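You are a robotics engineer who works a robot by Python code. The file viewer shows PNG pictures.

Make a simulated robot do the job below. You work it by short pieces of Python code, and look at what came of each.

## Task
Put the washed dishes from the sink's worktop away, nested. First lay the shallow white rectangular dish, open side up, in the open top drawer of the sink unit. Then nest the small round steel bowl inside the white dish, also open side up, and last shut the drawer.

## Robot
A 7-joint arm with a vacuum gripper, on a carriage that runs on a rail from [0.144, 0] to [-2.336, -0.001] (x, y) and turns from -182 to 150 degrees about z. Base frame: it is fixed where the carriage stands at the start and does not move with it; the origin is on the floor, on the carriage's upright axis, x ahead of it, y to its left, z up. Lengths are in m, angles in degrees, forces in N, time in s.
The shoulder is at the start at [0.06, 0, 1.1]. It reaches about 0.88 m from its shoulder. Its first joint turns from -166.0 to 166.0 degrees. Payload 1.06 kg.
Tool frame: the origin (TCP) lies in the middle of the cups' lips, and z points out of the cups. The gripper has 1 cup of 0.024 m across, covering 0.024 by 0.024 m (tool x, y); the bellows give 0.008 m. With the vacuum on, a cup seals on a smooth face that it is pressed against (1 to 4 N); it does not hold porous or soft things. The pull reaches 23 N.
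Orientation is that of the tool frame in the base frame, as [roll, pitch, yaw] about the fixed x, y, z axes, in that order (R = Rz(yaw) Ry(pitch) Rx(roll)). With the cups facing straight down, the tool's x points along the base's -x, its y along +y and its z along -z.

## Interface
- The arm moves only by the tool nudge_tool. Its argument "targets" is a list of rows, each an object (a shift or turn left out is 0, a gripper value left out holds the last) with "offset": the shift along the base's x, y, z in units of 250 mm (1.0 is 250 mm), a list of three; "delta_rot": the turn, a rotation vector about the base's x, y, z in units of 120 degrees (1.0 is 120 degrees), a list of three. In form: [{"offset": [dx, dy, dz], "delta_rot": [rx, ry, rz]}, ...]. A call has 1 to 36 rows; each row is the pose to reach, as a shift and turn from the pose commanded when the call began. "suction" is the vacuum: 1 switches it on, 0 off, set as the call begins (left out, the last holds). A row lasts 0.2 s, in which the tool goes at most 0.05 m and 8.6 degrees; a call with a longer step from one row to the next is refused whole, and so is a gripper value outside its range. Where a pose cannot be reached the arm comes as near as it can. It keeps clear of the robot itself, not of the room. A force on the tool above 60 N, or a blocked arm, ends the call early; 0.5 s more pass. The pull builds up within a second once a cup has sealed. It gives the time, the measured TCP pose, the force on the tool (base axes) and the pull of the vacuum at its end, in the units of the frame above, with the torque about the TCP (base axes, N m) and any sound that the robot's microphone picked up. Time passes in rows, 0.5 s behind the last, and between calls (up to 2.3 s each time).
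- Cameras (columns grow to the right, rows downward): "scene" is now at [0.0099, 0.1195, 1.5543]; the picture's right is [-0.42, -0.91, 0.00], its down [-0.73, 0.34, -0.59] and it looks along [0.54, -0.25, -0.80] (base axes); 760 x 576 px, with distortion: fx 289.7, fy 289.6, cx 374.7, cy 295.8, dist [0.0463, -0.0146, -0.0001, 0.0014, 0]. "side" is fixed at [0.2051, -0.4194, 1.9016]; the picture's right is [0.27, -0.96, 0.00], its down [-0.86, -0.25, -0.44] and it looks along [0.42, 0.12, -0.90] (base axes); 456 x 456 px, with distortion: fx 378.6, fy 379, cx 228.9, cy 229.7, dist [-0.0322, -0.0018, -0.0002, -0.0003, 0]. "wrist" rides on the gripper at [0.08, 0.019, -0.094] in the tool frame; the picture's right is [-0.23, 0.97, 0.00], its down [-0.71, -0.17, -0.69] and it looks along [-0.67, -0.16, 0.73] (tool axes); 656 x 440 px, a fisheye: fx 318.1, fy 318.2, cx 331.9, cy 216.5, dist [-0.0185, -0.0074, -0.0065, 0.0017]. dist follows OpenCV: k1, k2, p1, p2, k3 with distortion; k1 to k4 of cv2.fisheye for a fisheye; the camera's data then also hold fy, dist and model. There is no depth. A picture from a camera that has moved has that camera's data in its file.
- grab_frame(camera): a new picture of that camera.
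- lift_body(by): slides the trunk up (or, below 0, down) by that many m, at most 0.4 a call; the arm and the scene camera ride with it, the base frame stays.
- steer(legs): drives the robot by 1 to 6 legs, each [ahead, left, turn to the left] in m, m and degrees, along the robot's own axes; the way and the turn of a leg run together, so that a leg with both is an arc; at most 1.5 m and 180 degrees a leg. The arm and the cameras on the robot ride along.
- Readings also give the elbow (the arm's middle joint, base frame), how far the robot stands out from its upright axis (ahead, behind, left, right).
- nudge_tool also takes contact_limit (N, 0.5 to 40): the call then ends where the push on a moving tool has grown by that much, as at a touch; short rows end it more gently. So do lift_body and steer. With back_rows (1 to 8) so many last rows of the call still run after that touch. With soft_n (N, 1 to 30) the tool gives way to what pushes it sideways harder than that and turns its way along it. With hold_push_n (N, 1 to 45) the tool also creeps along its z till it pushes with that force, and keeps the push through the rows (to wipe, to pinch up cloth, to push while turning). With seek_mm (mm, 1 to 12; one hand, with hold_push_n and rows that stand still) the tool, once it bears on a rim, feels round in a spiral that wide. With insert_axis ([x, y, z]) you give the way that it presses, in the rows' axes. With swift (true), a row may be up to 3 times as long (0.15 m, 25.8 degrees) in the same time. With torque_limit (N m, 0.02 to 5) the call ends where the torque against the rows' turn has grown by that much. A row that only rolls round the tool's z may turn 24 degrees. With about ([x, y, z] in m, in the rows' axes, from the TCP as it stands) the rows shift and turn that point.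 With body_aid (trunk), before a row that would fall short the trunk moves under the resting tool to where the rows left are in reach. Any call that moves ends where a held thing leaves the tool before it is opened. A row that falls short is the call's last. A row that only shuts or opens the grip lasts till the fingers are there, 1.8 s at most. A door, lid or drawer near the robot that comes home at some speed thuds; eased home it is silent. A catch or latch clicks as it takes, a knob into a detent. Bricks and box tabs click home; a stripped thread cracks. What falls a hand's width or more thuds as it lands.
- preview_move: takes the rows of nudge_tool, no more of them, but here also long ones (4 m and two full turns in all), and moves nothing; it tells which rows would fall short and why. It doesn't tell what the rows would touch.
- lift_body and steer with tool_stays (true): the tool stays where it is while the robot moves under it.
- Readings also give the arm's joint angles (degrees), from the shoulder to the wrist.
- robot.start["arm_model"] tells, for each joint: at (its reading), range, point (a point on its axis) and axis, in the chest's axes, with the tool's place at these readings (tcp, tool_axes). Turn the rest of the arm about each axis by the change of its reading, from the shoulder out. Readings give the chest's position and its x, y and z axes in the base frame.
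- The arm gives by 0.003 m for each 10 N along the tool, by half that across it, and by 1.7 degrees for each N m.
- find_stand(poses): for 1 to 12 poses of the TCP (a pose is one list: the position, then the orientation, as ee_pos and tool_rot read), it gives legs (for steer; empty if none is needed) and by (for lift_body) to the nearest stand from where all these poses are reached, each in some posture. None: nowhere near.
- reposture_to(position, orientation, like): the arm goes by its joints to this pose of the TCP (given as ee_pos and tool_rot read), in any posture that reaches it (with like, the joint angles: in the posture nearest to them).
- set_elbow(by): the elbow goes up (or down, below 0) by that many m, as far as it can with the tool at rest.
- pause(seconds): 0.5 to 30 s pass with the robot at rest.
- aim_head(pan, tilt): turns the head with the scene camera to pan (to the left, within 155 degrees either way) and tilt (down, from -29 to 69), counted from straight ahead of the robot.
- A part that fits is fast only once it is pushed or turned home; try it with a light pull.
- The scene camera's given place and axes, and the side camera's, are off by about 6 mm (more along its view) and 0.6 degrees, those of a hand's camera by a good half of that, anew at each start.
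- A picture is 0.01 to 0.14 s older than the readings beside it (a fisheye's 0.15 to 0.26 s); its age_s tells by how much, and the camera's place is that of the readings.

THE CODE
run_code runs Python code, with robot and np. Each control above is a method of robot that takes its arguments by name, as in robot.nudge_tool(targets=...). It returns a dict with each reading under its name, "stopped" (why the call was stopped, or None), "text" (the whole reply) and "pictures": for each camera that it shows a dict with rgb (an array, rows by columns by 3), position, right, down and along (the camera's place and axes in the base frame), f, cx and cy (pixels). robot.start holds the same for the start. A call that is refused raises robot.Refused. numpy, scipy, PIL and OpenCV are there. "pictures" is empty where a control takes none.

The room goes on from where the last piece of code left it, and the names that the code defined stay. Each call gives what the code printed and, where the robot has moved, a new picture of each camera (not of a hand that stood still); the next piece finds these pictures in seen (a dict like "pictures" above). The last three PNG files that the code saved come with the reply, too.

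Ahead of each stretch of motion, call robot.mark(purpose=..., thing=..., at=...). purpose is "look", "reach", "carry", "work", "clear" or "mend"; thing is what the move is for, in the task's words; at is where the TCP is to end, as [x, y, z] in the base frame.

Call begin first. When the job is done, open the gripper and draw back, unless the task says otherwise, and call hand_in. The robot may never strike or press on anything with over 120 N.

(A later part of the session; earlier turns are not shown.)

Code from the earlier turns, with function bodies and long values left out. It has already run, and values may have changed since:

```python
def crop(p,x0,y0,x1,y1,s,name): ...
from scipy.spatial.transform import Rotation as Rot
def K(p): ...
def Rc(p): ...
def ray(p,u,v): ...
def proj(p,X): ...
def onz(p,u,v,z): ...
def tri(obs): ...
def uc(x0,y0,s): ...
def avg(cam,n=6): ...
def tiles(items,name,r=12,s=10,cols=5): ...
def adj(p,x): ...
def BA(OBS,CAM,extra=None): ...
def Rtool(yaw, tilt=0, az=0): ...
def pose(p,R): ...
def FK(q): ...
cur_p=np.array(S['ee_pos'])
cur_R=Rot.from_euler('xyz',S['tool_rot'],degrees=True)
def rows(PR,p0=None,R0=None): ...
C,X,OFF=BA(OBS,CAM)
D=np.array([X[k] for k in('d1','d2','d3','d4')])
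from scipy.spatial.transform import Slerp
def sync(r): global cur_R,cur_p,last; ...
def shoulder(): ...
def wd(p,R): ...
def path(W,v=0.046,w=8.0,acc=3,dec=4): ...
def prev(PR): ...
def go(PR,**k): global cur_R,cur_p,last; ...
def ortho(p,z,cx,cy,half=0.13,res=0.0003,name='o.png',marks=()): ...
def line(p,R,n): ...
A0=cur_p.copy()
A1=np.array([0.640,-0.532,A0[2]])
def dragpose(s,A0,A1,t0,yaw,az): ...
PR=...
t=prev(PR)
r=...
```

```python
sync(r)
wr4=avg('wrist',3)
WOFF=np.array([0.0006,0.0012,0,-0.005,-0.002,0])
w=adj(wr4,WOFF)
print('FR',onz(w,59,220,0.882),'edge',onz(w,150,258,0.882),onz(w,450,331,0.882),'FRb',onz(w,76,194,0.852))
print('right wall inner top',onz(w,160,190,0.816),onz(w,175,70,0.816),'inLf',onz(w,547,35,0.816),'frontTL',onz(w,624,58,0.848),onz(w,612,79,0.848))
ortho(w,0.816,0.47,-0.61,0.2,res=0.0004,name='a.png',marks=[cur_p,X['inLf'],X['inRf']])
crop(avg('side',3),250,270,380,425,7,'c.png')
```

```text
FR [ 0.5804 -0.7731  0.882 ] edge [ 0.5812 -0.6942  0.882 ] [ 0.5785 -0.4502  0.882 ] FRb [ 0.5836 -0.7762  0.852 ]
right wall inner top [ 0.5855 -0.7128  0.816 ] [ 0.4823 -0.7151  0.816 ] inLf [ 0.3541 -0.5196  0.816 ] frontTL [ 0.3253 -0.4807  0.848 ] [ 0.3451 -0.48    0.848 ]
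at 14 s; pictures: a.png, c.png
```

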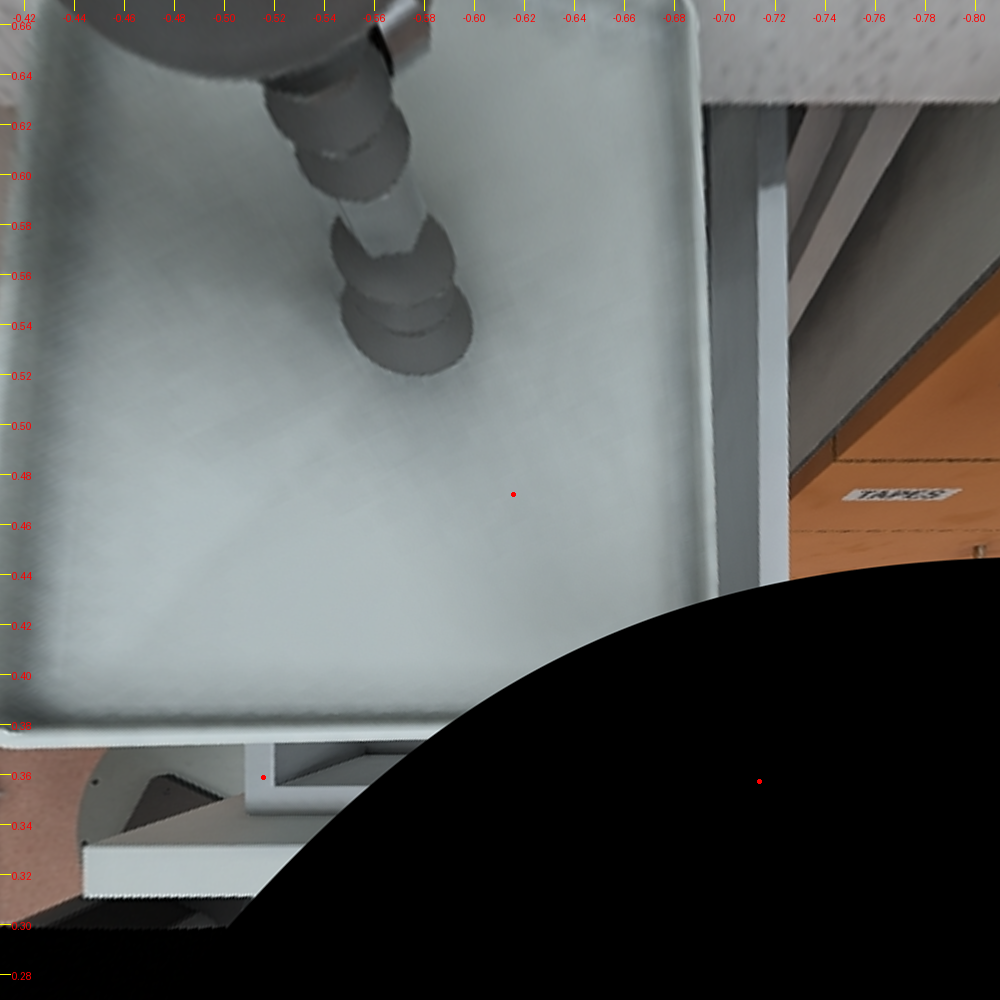

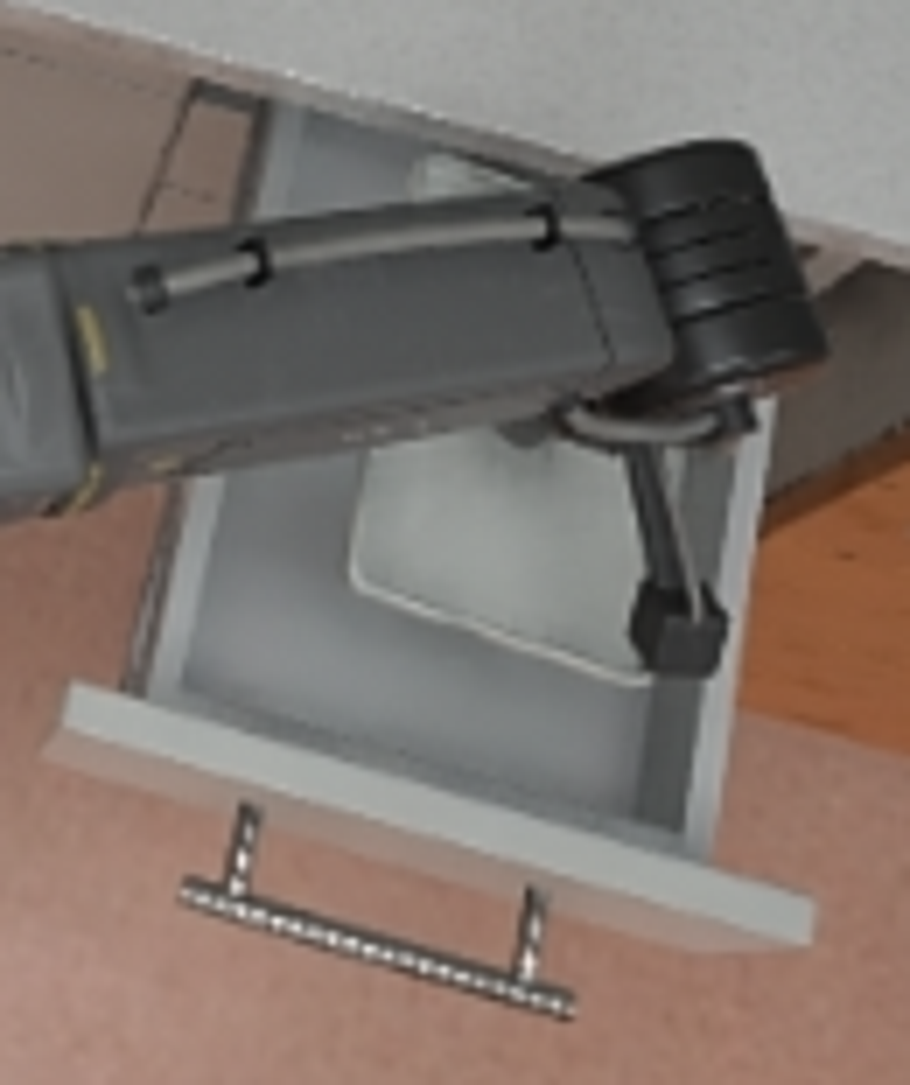

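```python
Rp=Rtool(-141.3,13.3,-70.5)
robot.mark(purpose='carry',thing='shallow white rectangular dish',at=[0.472,-0.617,0.740])
PR=path([([0.472,-0.617,0.81],Rp),([0.472,-0.617,0.757],Rp)],v=0.035,w=6,acc=2,dec=3)
r=go(PR)
if not r['stopped'] and abs(r['force'][2])<3:
    r=go(line([0.472,-0.617,0.722],Rp,9),contact_limit=4)
```

```text
t: 15.6
ee_pos: [0.4711, -0.6162, 0.7583]
tool_rot: [-167.3, -3.9, -141.8]
force: [-0.8, 0.3, -1.3]
ft_torque: [0.09, 0.06, -0.01]
pull: 23.1
joint angles: [43.1, 73.6, 7.2, 59.7, -12.8, 34.2, -95.9]
elbow: [0.3228, -0.3294, 1.1566]
joints allow a turn about the tool's z of: [300.0, -90.0]
trunk travel left (down, up): [-0.508, 0.082]
robot x, y, heading: [0.1431, -0.0014, -25.2]
stands out: [0.595, 2.481, 0.218, 1.258]
chest position: [0.1399, -0.0009, 1.1001]
chest axes: [[0.9044, -0.4268, 0.0], [0.4268, 0.9044, 0.0], [0.0, 0.0, 1.0]]
head pan, tilt: [-24.8, 53.6]
cmd [ 0.472 -0.617  0.757] [-167.4156   -4.3389 -141.7786]
t: 17.2
ee_pos: [0.4723, -0.6159, 0.7441]
tool_rot: [-167.4, -3.8, -141.9]
force: [-0.1, 0.5, -0.8]
ft_torque: [0.09, 0.03, -0.01]
pull: 22.7
joint angles: [43.0, 75.4, 7.1, 58.3, -13.0, 33.8, -95.9]
elbow: [0.321, -0.3318, 1.1489]
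joints allow a turn about the tool's z of: [300.0, -90.0]
trunk travel left (down, up): [-0.508, 0.082]
robot x, y, heading: [0.1431, -0.0014, -25.2]
stands out: [0.595, 2.481, 0.218, 1.258]
chest position: [0.1399, -0.0009, 1.1]
chest axes: [[0.9044, -0.4268, 0.0], [0.4268, 0.9044, 0.0], [0.0, 0.0, 1.0]]
head pan, tilt: [-24.8, 53.6]
stopped in row 6: the force on the tool changed by as much as was asked; the commanded pose now lies on the row's line, as far along as the tool got
cmd [ 0.4723 -0.6159  0.7441] [-167.4   -3.8 -141.9]
at 17 s; pictures: scene, wrist, side
```

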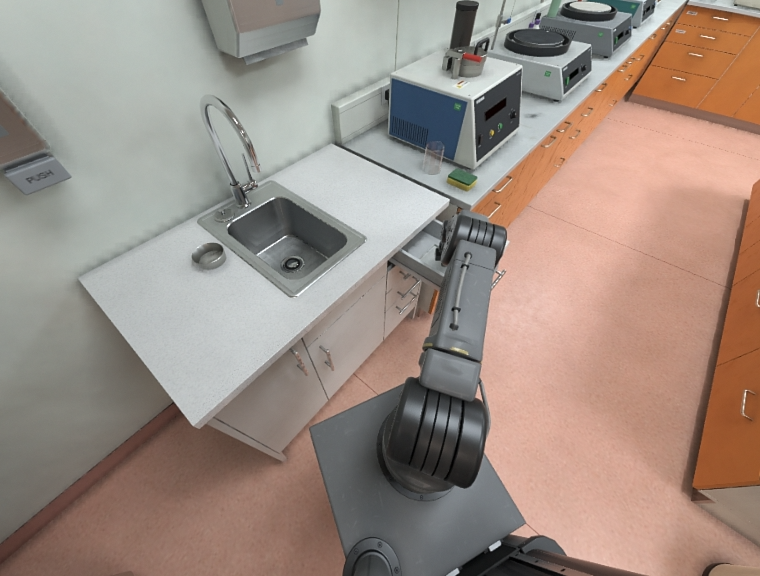

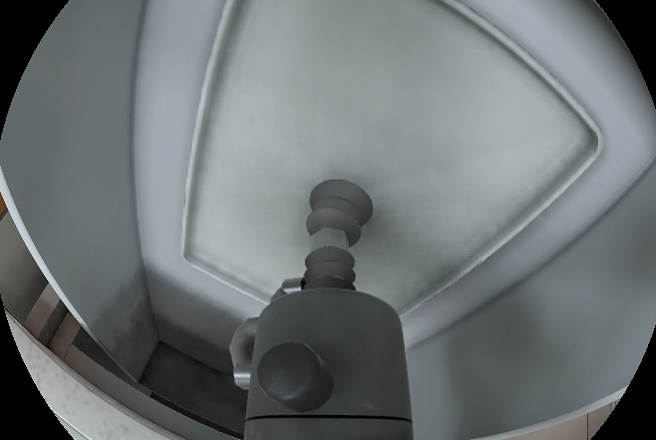

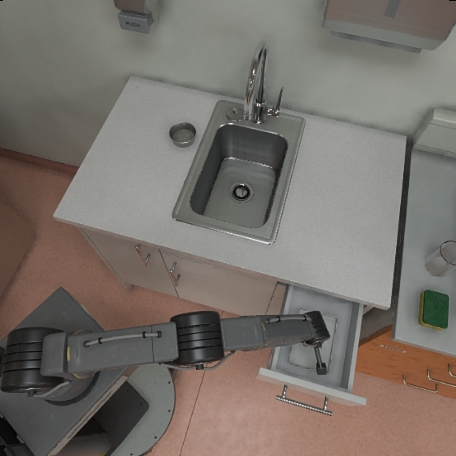

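```python
robot.mark(purpose='clear',thing='shallow white rectangular dish',at=[0.472,-0.61,0.85])
r=go([(cur_p+[0,0,-0.001],cur_R)],suction=0)
if r['pull']<2:
    r=go(path([([0.472,-0.61,0.85],Rtool(-139,14,-68))],acc=3,dec=2))
    wr5=avg('wrist',2)
    o=ortho(adj(wr5,WOFF),0.757,0.47,-0.615,0.15,name='a.png',marks=[cur_p])
```

```text
t: 17.7
ee_pos: [0.4723, -0.6159, 0.7444]
tool_rot: [-167.3, -4.0, -141.9]
force: [0.9, 0.0, 1.9]
ft_torque: [0.04, 0.01, 0.02]
pull: 0.1
joint angles: [42.9, 75.3, 7.0, 58.5, -13.0, 33.6, -95.7]
elbow: [0.321, -0.3318, 1.1489]
joints allow a turn about the tool's z of: [300.0, -90.0]
trunk travel left (down, up): [-0.508, 0.082]
robot x, y, heading: [0.1431, -0.0014, -25.2]
stands out: [0.595, 2.481, 0.218, 1.258]
chest position: [0.1398, -0.0007, 1.1001]
chest axes: [[0.9044, -0.4267, 0.0001], [0.4267, 0.9044, -0.0002], [-0.0001, 0.0002, 1.0]]
head pan, tilt: [-24.8, 53.6]
cmd [ 0.4723 -0.6159  0.7431] [-167.4   -3.8 -141.9]
t: 19.0
ee_pos: [0.4719, -0.61, 0.8496]
tool_rot: [-166.7, -4.5, -139.5]
force: [0.5, -0.3, 0.6]
ft_torque: [-0.01, -0.02, 0.03]
pull: 0.0
joint angles: [44.1, 60.5, 8.6, 69.1, -13.3, 37.2, -97.3]
elbow: [0.3085, -0.3103, 1.2331]
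joints allow a turn about the tool's z of: [310.0, -90.0]
trunk travel left (down, up): [-0.508, 0.082]
robot x, y, heading: [0.1431, -0.0014, -25.2]
stands out: [0.591, 2.481, 0.219, 1.258]
chest position: [0.1399, -0.001, 1.1]
chest axes: [[0.9044, -0.4268, -0.0001], [0.4268, 0.9044, 0.0], [0.0001, -0.0001, 1.0]]
head pan, tilt: [-24.8, 53.6]
cmd [ 0.472 -0.61   0.85 ] [-166.735    -4.5174 -139.5255]
at 19 s; pictures: scene, wrist, side, a.png
```

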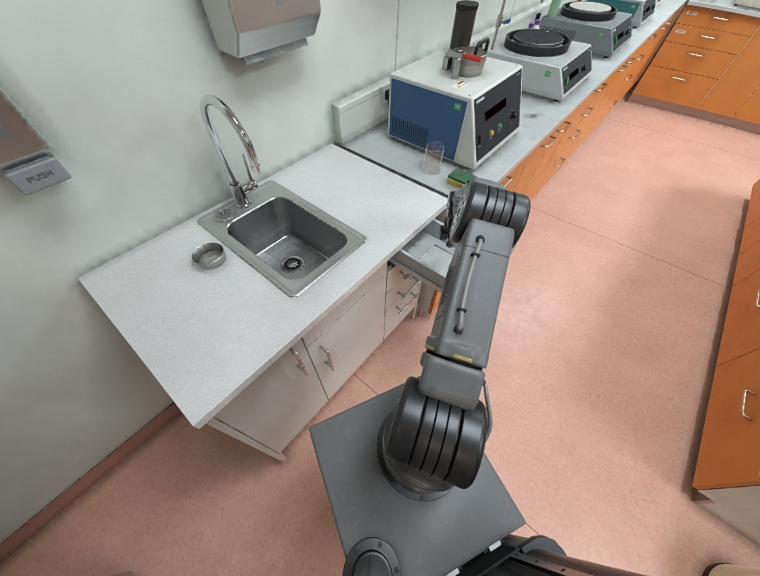

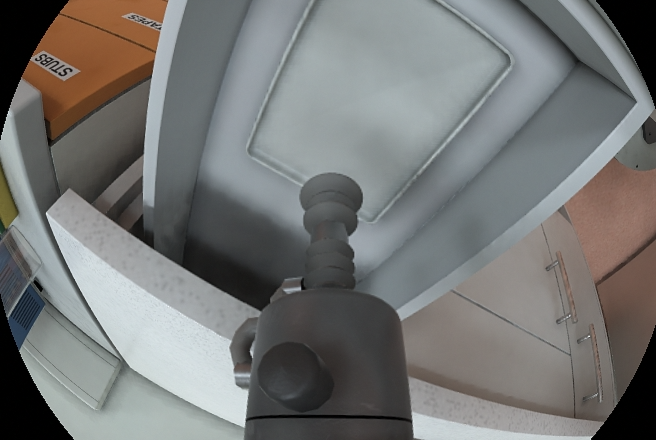

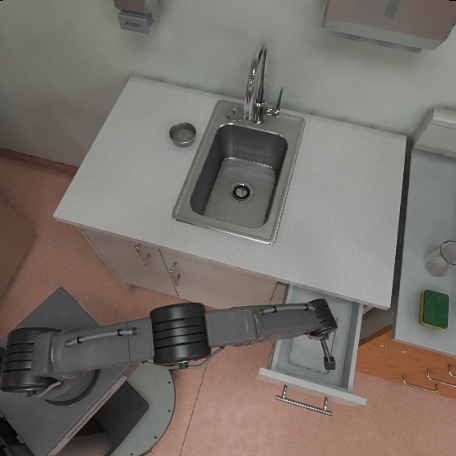

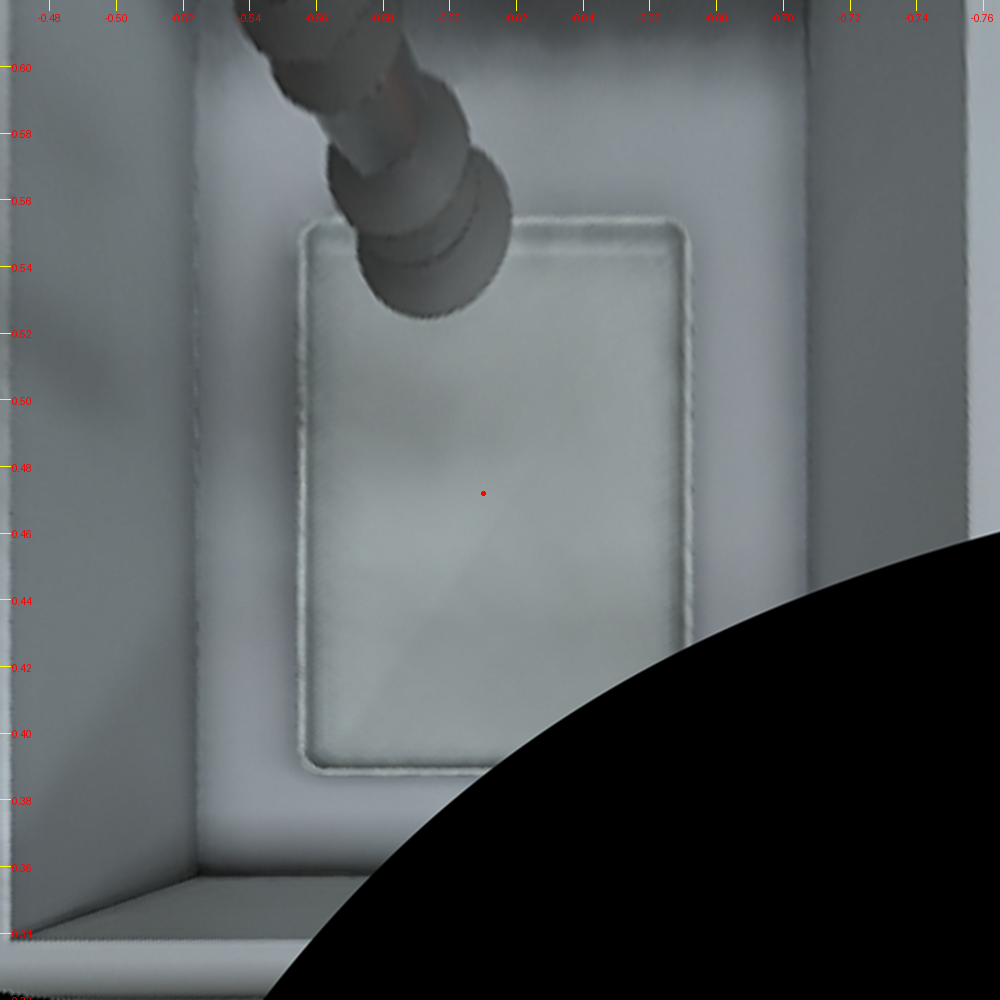

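```python
Rb=Rtool(-72,29.5,-1.5)
PR=path([([0.485,-0.57,0.93],Rtool(-135,15,-63)),([0.68,-0.22,0.975],Rtool(-100,22,-27)),([0.86,-0.07,0.965],Rtool(-80,27,-7)),([0.967,-0.045,0.937],Rb)],acc=2)
t=prev(PR)
sp=X['spout'][:2]
print('to spout',min(np.linalg.norm((p+R.apply([0.08,0.019,-0.094]))[:2]-sp) for p,R in PR))
if t.startswith('every'):
    robot.mark(purpose='reach',thing='small round steel bowl',at=[0.968,-0.045,0.887])
    r=go(PR)
    wr6=avg('wrist',3)
    o=ortho(adj(wr6,WOFF),0.911,0.975,-0.045,0.08,res=0.00016,name='a.png',marks=[cur_p,X['bowl']])
```

```text
21 rows; max wrist dist 0.6756 every row is in reach
to spout 0.14308073837564128
t: 23.7
ee_pos: [0.9669, -0.0451, 0.9364]
tool_rot: [-152.0, -9.8, -74.3]
force: [1.1, 0.7, 0.5]
ft_torque: [-0.02, 0.02, 0.01]
pull: 0.0
joint angles: [-16.8, 75.2, 27.0, 30.9, -31.6, 47.9, -100.4]
elbow: [0.523, -0.0578, 1.1548]
joints allow a turn about the tool's z of: [290.0, -70.0]
trunk travel left (down, up): [-0.508, 0.082]
robot x, y, heading: [0.143, -0.0014, -25.2]
stands out: [0.779, 2.481, 0.342, 1.258]
chest position: [0.1397, -0.0008, 1.1001]
chest axes: [[0.9044, -0.4268, 0.0002], [0.4268, 0.9044, 0.0], [-0.0001, 0.0001, 1.0]]
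head pan, tilt: [-24.8, 53.6]
cmd [ 0.967 -0.045  0.937] [-151.9281   -9.4609  -74.3702]
at 24 s; pictures: scene, wrist, side, a.png
```

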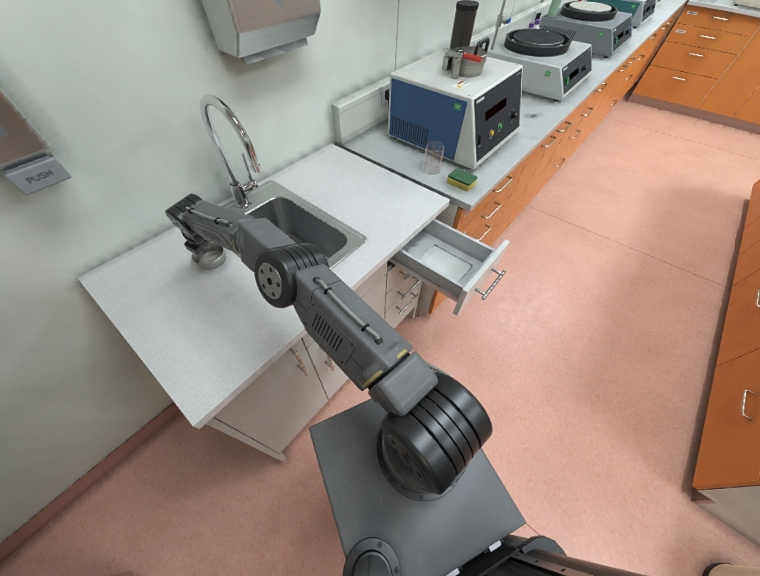

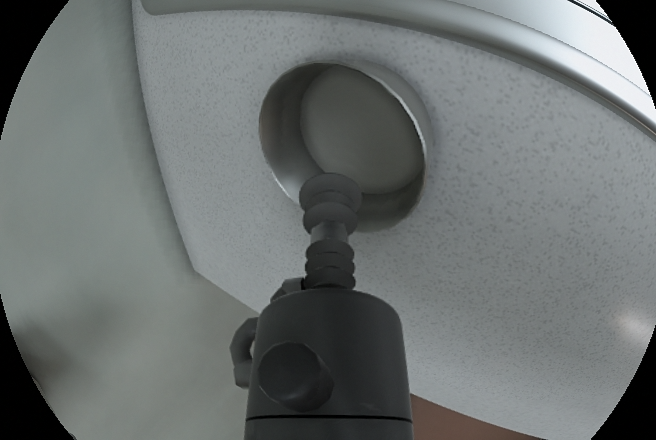

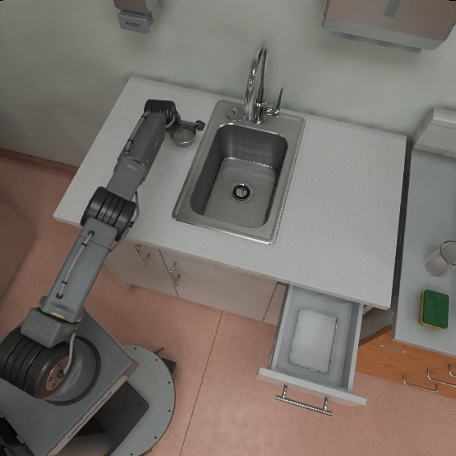

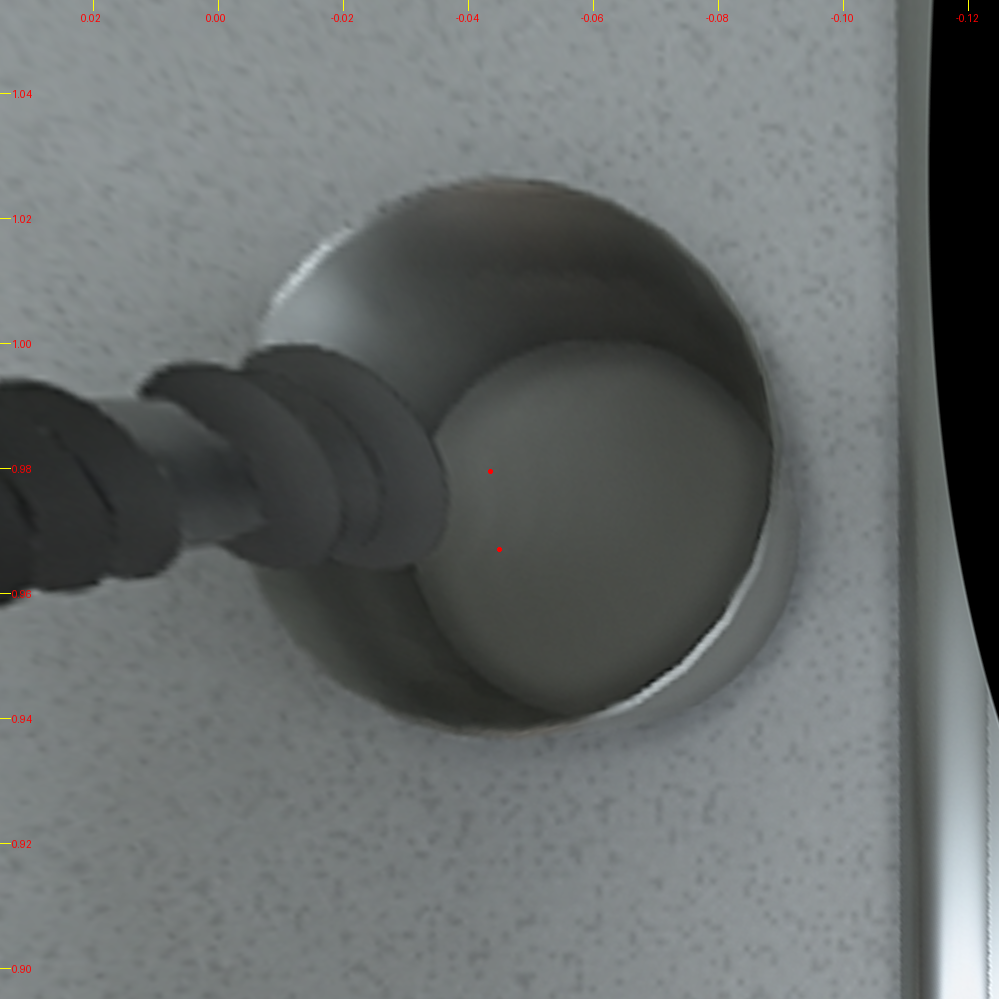

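```python
PR=line([0.970,-0.046,0.875],Rtool(-72,30.5,-1.5),13)
print([round(wd(*x),4) for x in PR])
robot.mark(purpose='reach',thing='small round steel bowl',at=[0.969,-0.046,0.886])
r=go(PR,suction=1,contact_limit=4)
```

```text
[np.float64(0.6758), np.float64(0.6758), np.float64(0.6758), np.float64(0.6758), np.float64(0.6759), np.float64(0.6761), np.float64(0.6762), np.float64(0.6764), np.float64(0.6767), np.float64(0.677), np.float64(0.6773), np.float64(0.6776), np.float64(0.678)]
t: 26.8
ee_pos: [0.9679, -0.047, 0.8863]
tool_rot: [-151.1, -10.1, -74.5]
force: [0.1, 0.5, 1.6]
ft_torque: [-0.01, 0.02, 0.0]
pull: 0.0
joint angles: [-17.2, 80.1, 26.0, 29.3, -31.9, 43.4, -100.3]
elbow: [0.5275, -0.0577, 1.1227]
joints allow a turn about the tool's z of: [290.0, -70.0]
trunk travel left (down, up): [-0.508, 0.082]
robot x, y, heading: [0.1431, -0.0014, -25.2]
stands out: [0.781, 2.481, 0.341, 1.258]
chest position: [0.1397, -0.0009, 1.1]
chest axes: [[0.9044, -0.4267, 0.0002], [0.4267, 0.9044, 0.0001], [-0.0002, 0.0, 1.0]]
head pan, tilt: [-24.8, 53.6]
stopped in row 13: the force on the tool changed by as much as was asked; the commanded pose now lies on the row's line, as far along as the tool got
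cmd [ 0.9679 -0.047   0.8863] [-151.1  -10.1  -74.5]
at 27 s; pictures: scene, wrist, side
```

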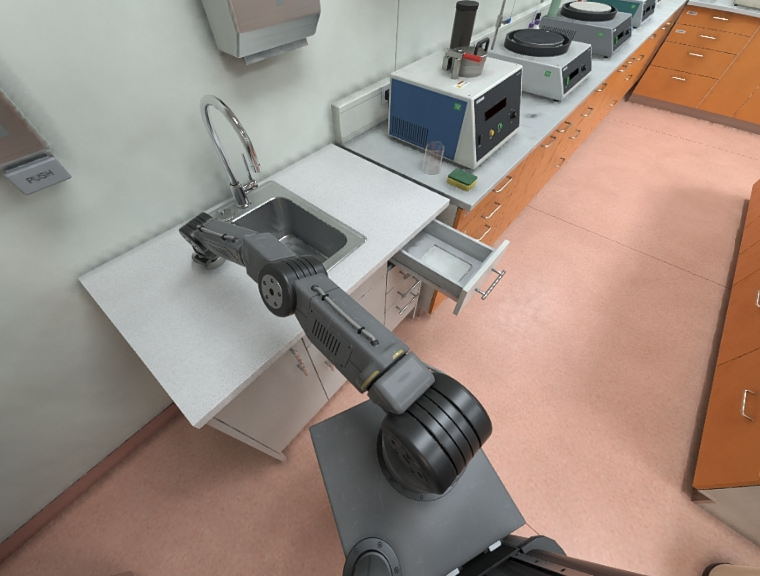

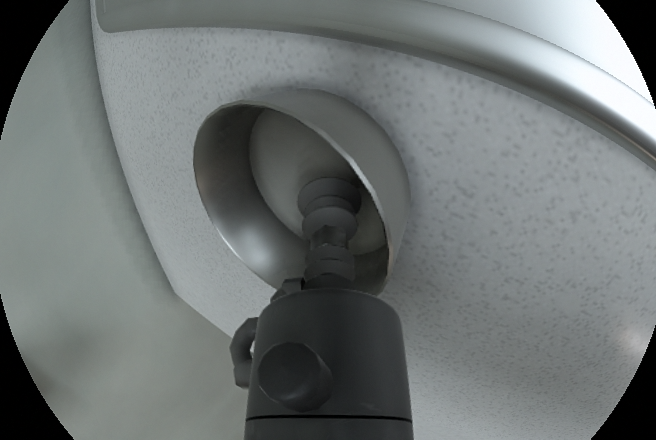

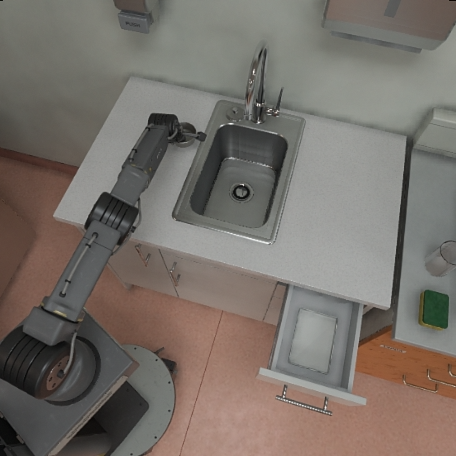

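```python
A0=cur_p.copy();A1=np.array([0.862,-0.042,A0[2]])
PR=[dragpose(s,A0,A1,30.5,-72,-1.5) for s in (0.0,0.03,0.08,0.15,0.23,0.31,0.39,0.47,0.54,0.58)]
print([round(float(wd(*x)),4) for x in PR])
robot.mark(purpose='work',thing='small round steel bowl',at=[float(x) for x in PR[-1][0]])
r=go(PR,hold_push_n=5);sync(r)
wr7=avg('wrist',2)
o=ortho(adj(wr7,WOFF),0.914,0.91,-0.045,0.08,res=0.00016,name='a.png',marks=[cur_p])
```

```text
[0.6751, 0.6748, 0.6744, 0.6739, 0.6733, 0.6727, 0.6721, 0.6716, 0.6712, 0.6709]
t: 29.3
ee_pos: [0.9122, -0.0443, 0.8788]
tool_rot: [-168.0, -4.1, -72.6]
force: [2.9, -0.7, 9.5]
ft_torque: [0.0, 0.07, 0.0]
pull: 0.0
joint angles: [-17.1, 79.1, 27.0, 29.1, -29.0, 62.5, -102.3]
elbow: [0.5256, -0.0558, 1.1316]
joints allow a turn about the tool's z of: [280.0, -70.0]
trunk travel left (down, up): [-0.508, 0.082]
robot x, y, heading: [0.1431, -0.0014, -25.2]
stands out: [0.757, 2.481, 0.331, 1.258]
chest position: [0.1394, -0.0009, 1.1001]
chest axes: [[0.9044, -0.4268, 0.0005], [0.4268, 0.9044, 0.0002], [-0.0005, 0.0001, 1.0]]
head pan, tilt: [-24.8, 53.6]
cmd [ 0.9065 -0.0441  0.8828] [-168.3782   -4.0804  -72.4154]
at 29 s; pictures: scene, wrist, side, a.png
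```

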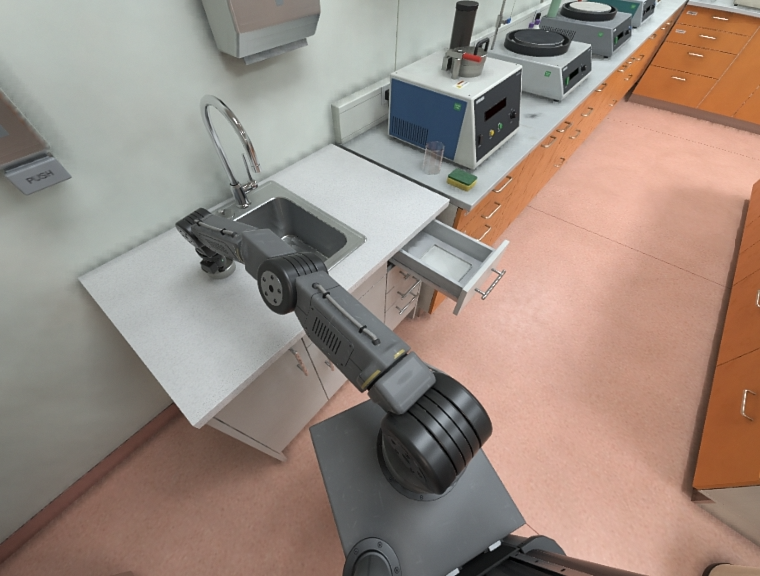

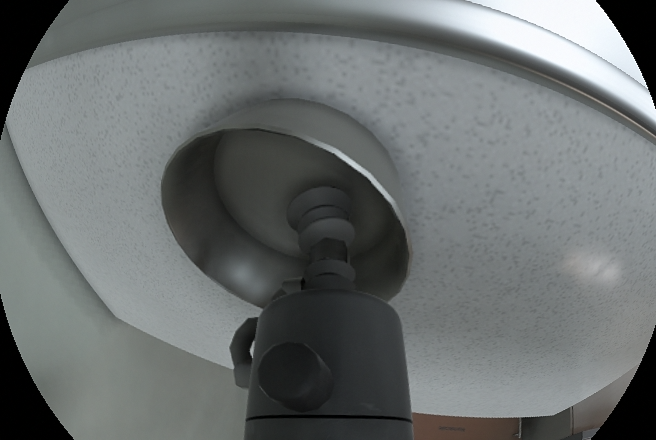

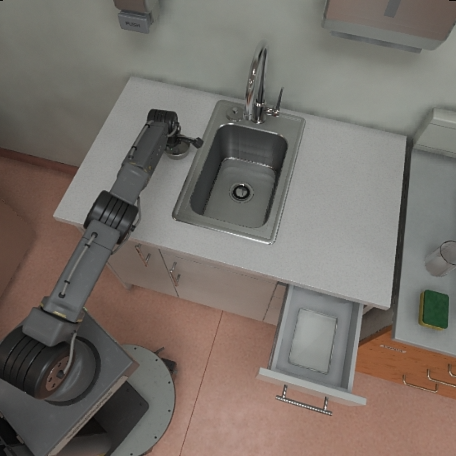

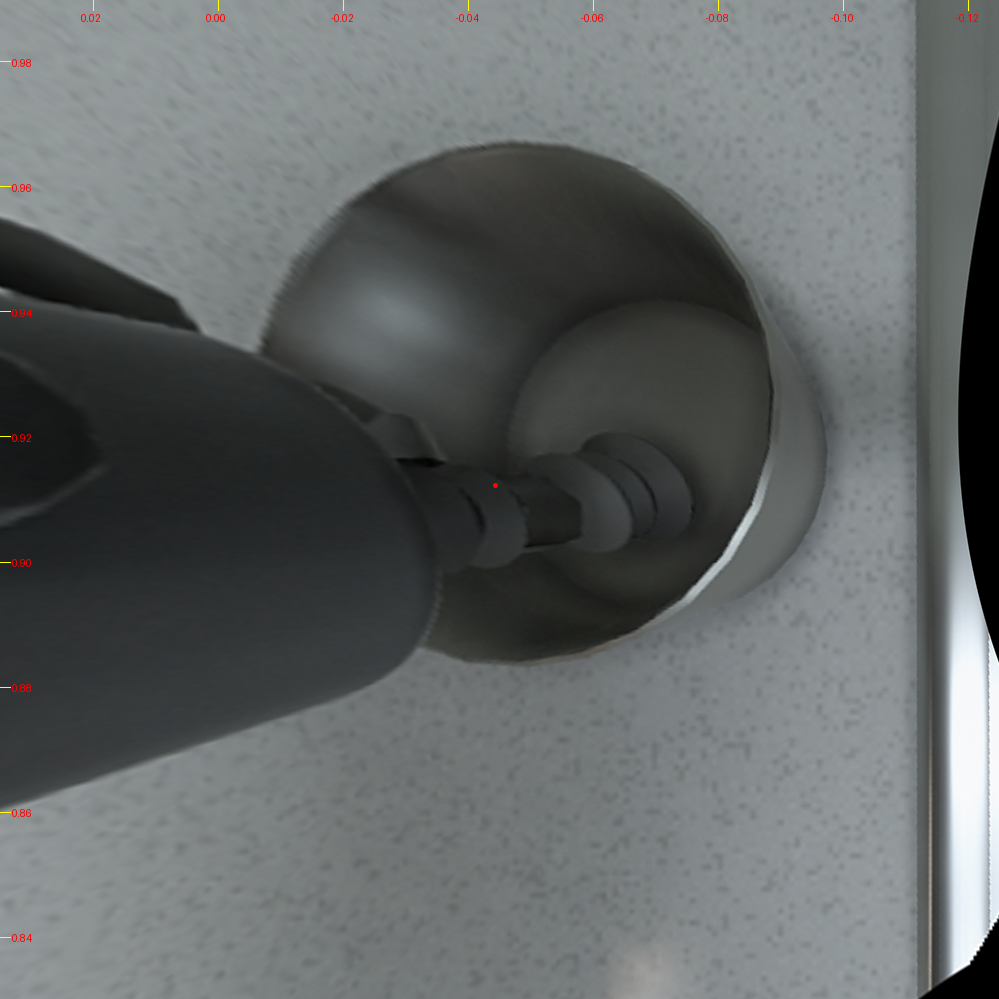

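```python
A0=cur_p.copy();A1=np.array([0.862,-0.042,A0[2]])
PR=[dragpose(s,A0,A1,12.6,-72,-1.5) for s in (0.08,0.22,0.40,0.58,0.75,0.88,0.96,1.0,1.0)]
print([round(float(wd(*x)),4) for x in PR])
robot.mark(purpose='work',thing='small round steel bowl',at=[float(x) for x in PR[-1][0]])
r=go(PR,hold_push_n=5);sync(r)
wr7=avg('wrist',2)
o=ortho(adj(wr7,WOFF),0.912,0.87,-0.045,0.08,res=0.00016,name='a.png',marks=[cur_p])
```

```text
[0.6756, 0.6745, 0.6732, 0.672, 0.6708, 0.6699, 0.6693, 0.669, 0.669]
t: 31.2
ee_pos: [0.8617, -0.0413, 0.8758]
tool_rot: [-179.9, -0.2, -72.0]
force: [1.8, 0.1, 5.7]
ft_torque: [-0.06, -0.16, 0.0]
pull: 22.9
joint angles: [-15.5, 75.1, 26.7, 37.3, -27.5, 71.2, -101.0]
elbow: [0.5231, -0.0614, 1.1559]
joints allow a turn about the tool's z of: [290.0, -70.0]
trunk travel left (down, up): [-0.508, 0.082]
robot x, y, heading: [0.143, -0.0014, -25.2]
stands out: [0.73, 2.481, 0.323, 1.258]
chest position: [0.1397, -0.0009, 1.1]
chest axes: [[0.9044, -0.4267, 0.0002], [0.4267, 0.9044, 0.0001], [-0.0002, 0.0, 1.0]]
head pan, tilt: [-24.8, 53.6]
cmd [ 0.862  -0.042   0.8762] [180.   0. -72.]
at 31 s; pictures: scene, wrist, side, a.png
```

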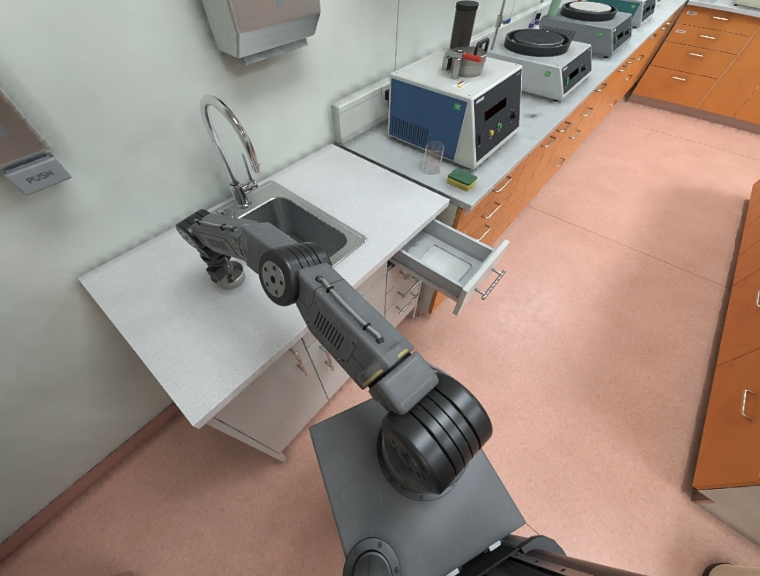

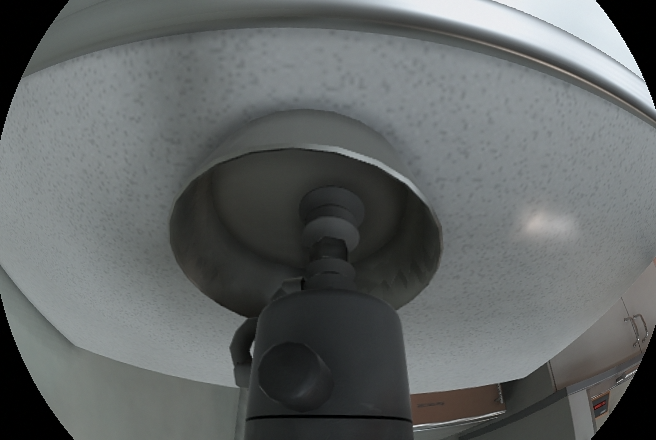

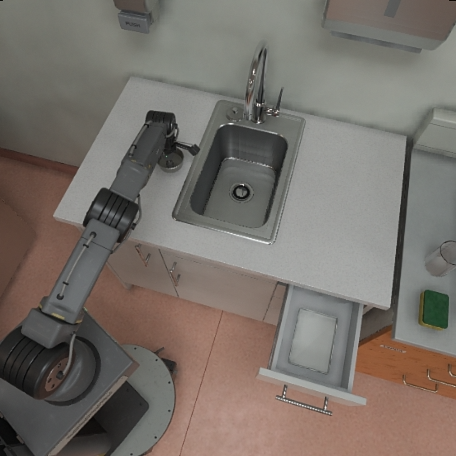

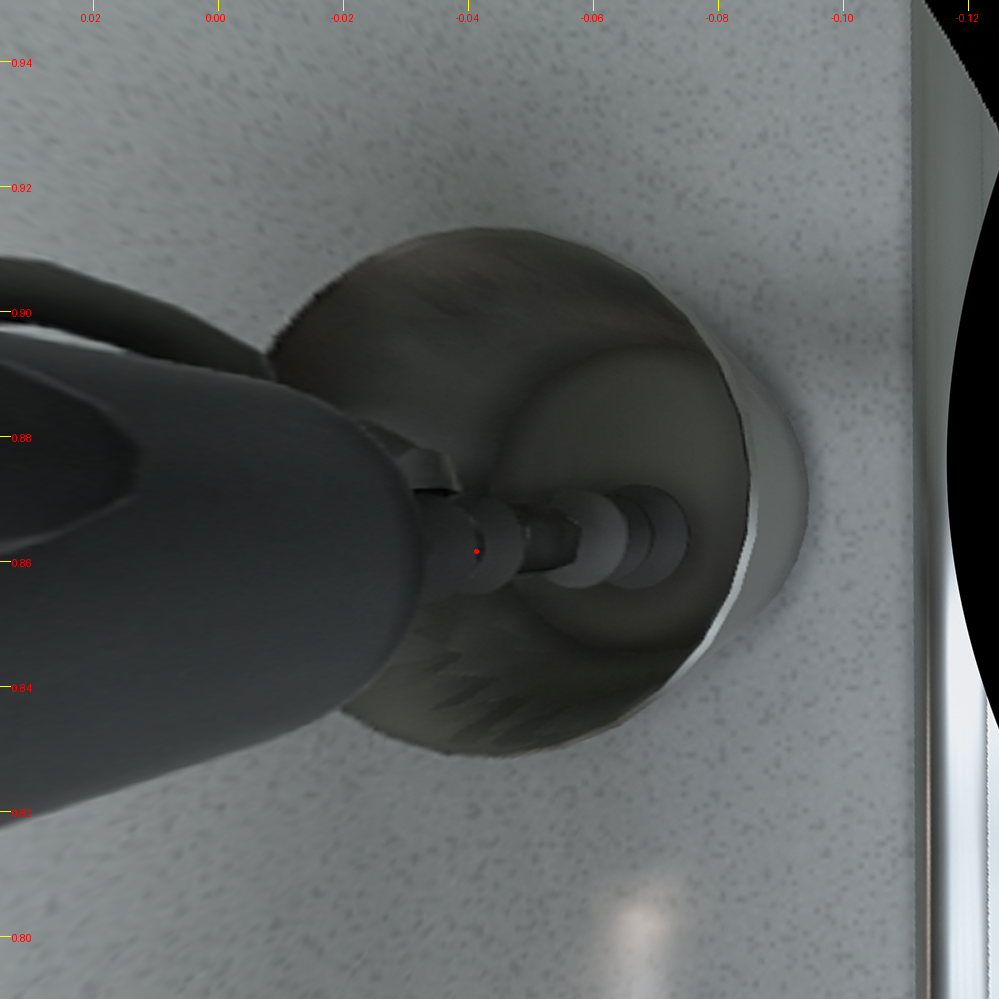

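```python
PR=path([([0.853,-0.048,0.92],Rtool(-73)),([0.71,-0.31,0.95],Rtool(-102)),([0.495,-0.58,0.925],Rtool(-134)),([0.469,-0.605,0.85],Rtool(-138)),([0.469,-0.605,0.778],Rtool(-138))],v=0.04,w=7)
t=prev(PR)
print(np.array([p for p,R in PR]))
if t.startswith('every'):
    robot.mark(purpose='carry',thing='small round steel bowl',at=[0.469,-0.605,0.745])
    r=go(PR)
    wr8=avg('wrist',2)
    o=ortho(adj(wr8,WOFF),0.757,0.47,-0.615,0.12,res=0.00024,name='a.png',marks=[r['ee_pos']])
    o=ortho(adj(wr8,WOFF),r['ee_pos'][2]+0.033,0.47,-0.615,0.12,res=0.00024,name='b.png',marks=[r['ee_pos']])
```

```text
24 rows; max wrist dist 0.6659 every row is in reach
[[ 0.8599 -0.0422  0.8889]
 [ 0.8554 -0.0459  0.9147]
 [ 0.835  -0.0734  0.9313]
 [ 0.8165 -0.1079  0.938 ]
 [ 0.7988 -0.1431  0.9423]
 [ 0.7813 -0.1786  0.9453]
 [ 0.7635 -0.2141  0.9475]
 [ 0.7452 -0.2492  0.9489]
 [ 0.726  -0.2839  0.9498]
 [ 0.705  -0.3176  0.95  ]
 [ 0.6825 -0.3503  0.9496]
 [ 0.6591 -0.3824  0.9488]
 [ 0.6352 -0.414   0.9476]
 [ 0.6107 -0.4453  0.9458]
 [ 0.5858 -0.4761  0.9435]
 [ 0.5605 -0.5065  0.9403]
 [ 0.5348 -0.5364  0.936 ]
 [ 0.5086 -0.5656  0.9298]
 [ 0.4849 -0.59    0.9124]
 [ 0.4725 -0.6017  0.8767]
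 [ 0.469  -0.605   0.8375]
 [ 0.469  -0.605   0.8078]
 [ 0.469  -0.605   0.7879]
 [ 0.469  -0.605   0.778 ]]
t: 36.4
ee_pos: [0.4683, -0.605, 0.7752]
tool_rot: [179.9, 0.1, -137.9]
force: [0.2, -0.6, -1.3]
ft_torque: [0.05, 0.03, -0.01]
pull: 22.7
joint angles: [44.0, 78.1, 11.3, 45.9, -13.1, 57.1, -101.8]
elbow: [0.3207, -0.3332, 1.133]
joints allow a turn about the tool's z of: [290.0, -80.0]
trunk travel left (down, up): [-0.508, 0.082]
robot x, y, heading: [0.1431, -0.0014, -25.2]
stands out: [0.612, 2.481, 0.218, 1.258]
chest position: [0.1399, -0.001, 1.1001]
chest axes: [[0.9044, -0.4268, 0.0], [0.4268, 0.9044, 0.0], [0.0, -0.0001, 1.0]]
head pan, tilt: [-24.8, 53.6]
cmd [ 0.469 -0.605  0.778] [-180.    0. -138.]
at 36 s; pictures: scene, wrist, side, a.png, b.png
```

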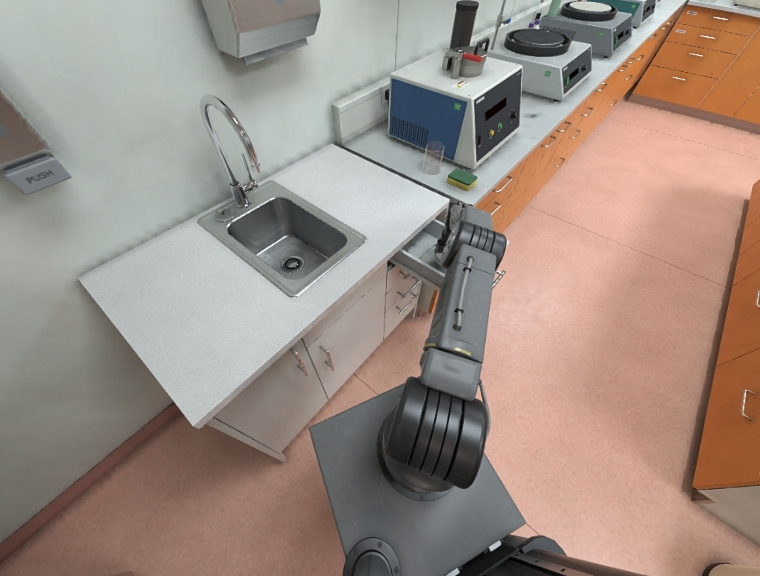

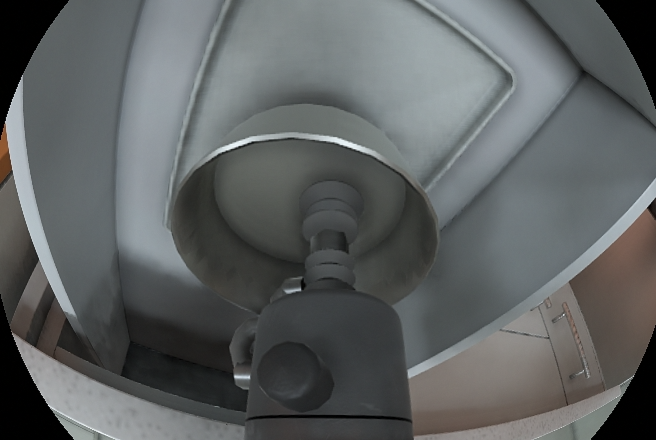

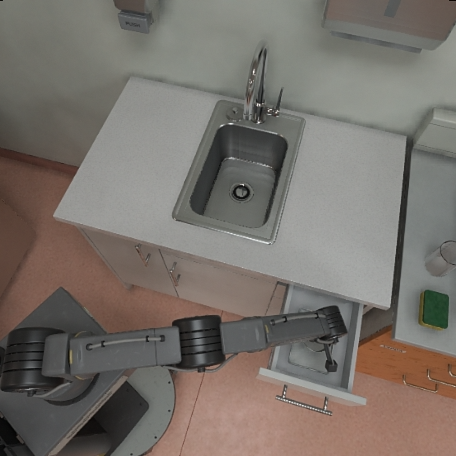

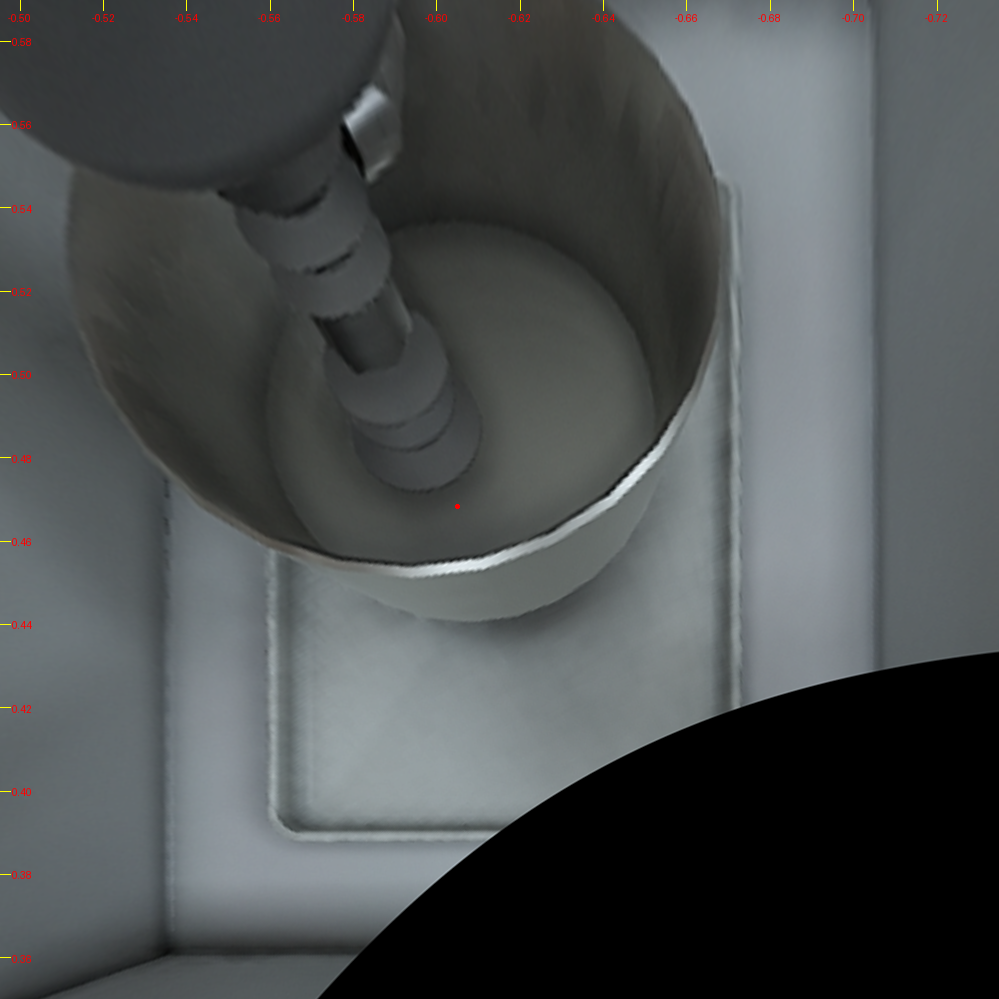

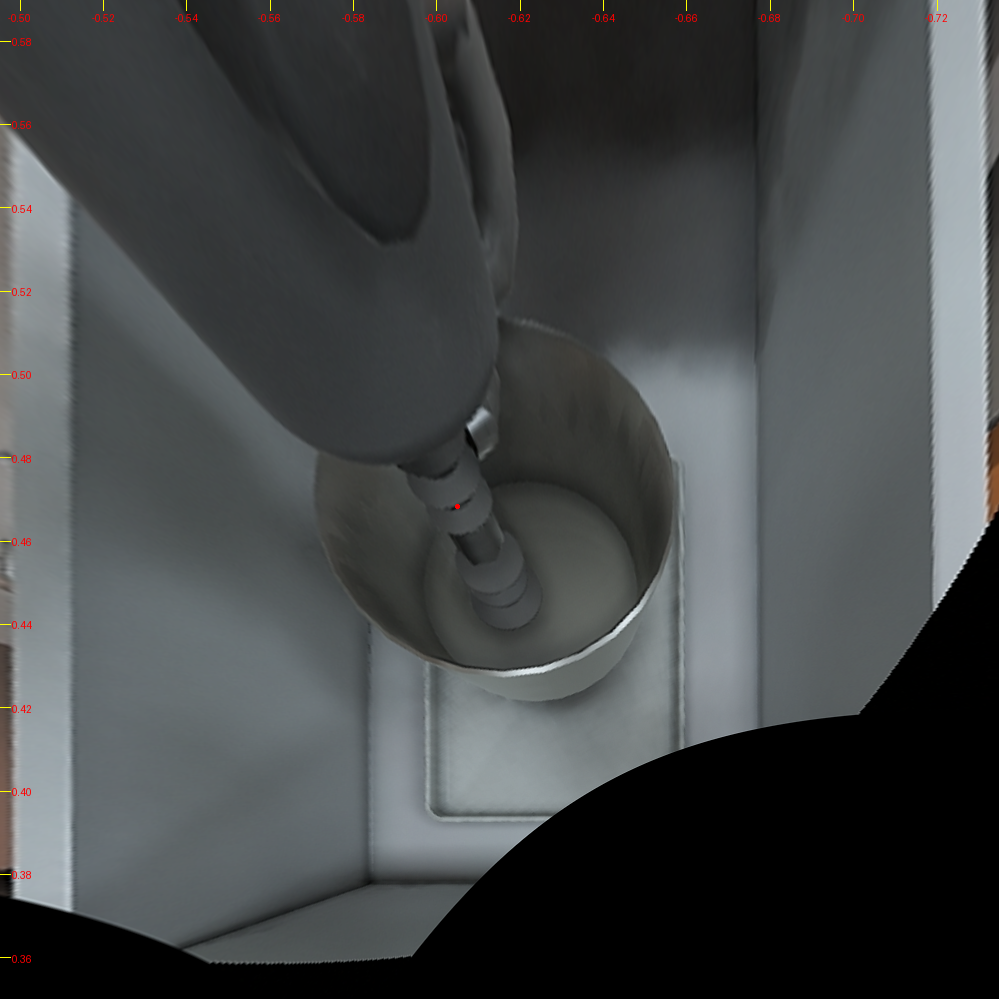

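```python
sync(r)
robot.mark(purpose='carry',thing='small round steel bowl',at=[0.468,-0.605,0.744])
r=go(line([0.4683,-0.6055,0.727],Rtool(-138),11),contact_limit=4)
```

```text
t: 38.5
ee_pos: [0.4678, -0.6051, 0.7482]
tool_rot: [-180.0, 0.0, -137.9]
force: [0.4, 0.3, 0.7]
ft_torque: [-0.09, -0.02, -0.02]
pull: 22.9
joint angles: [43.7, 82.3, 11.1, 42.2, -13.2, 56.4, -102.1]
elbow: [0.3234, -0.3363, 1.1055]
joints allow a turn about the tool's z of: [290.0, -80.0]
trunk travel left (down, up): [-0.508, 0.082]
robot x, y, heading: [0.1431, -0.0014, -25.2]
stands out: [0.612, 2.481, 0.218, 1.258]
chest position: [0.1398, -0.0008, 1.1]
chest axes: [[0.9044, -0.4268, 0.0001], [0.4268, 0.9044, 0.0], [0.0, 0.0001, 1.0]]
head pan, tilt: [-24.8, 53.6]
stopped in row 8: the force on the tool changed by as much as was asked; the commanded pose now lies on the row's line, as far along as the tool got
cmd [ 0.4678 -0.6051  0.7482] [-180.     0.  -137.9]
at 39 s; pictures: scene, wrist, side
```

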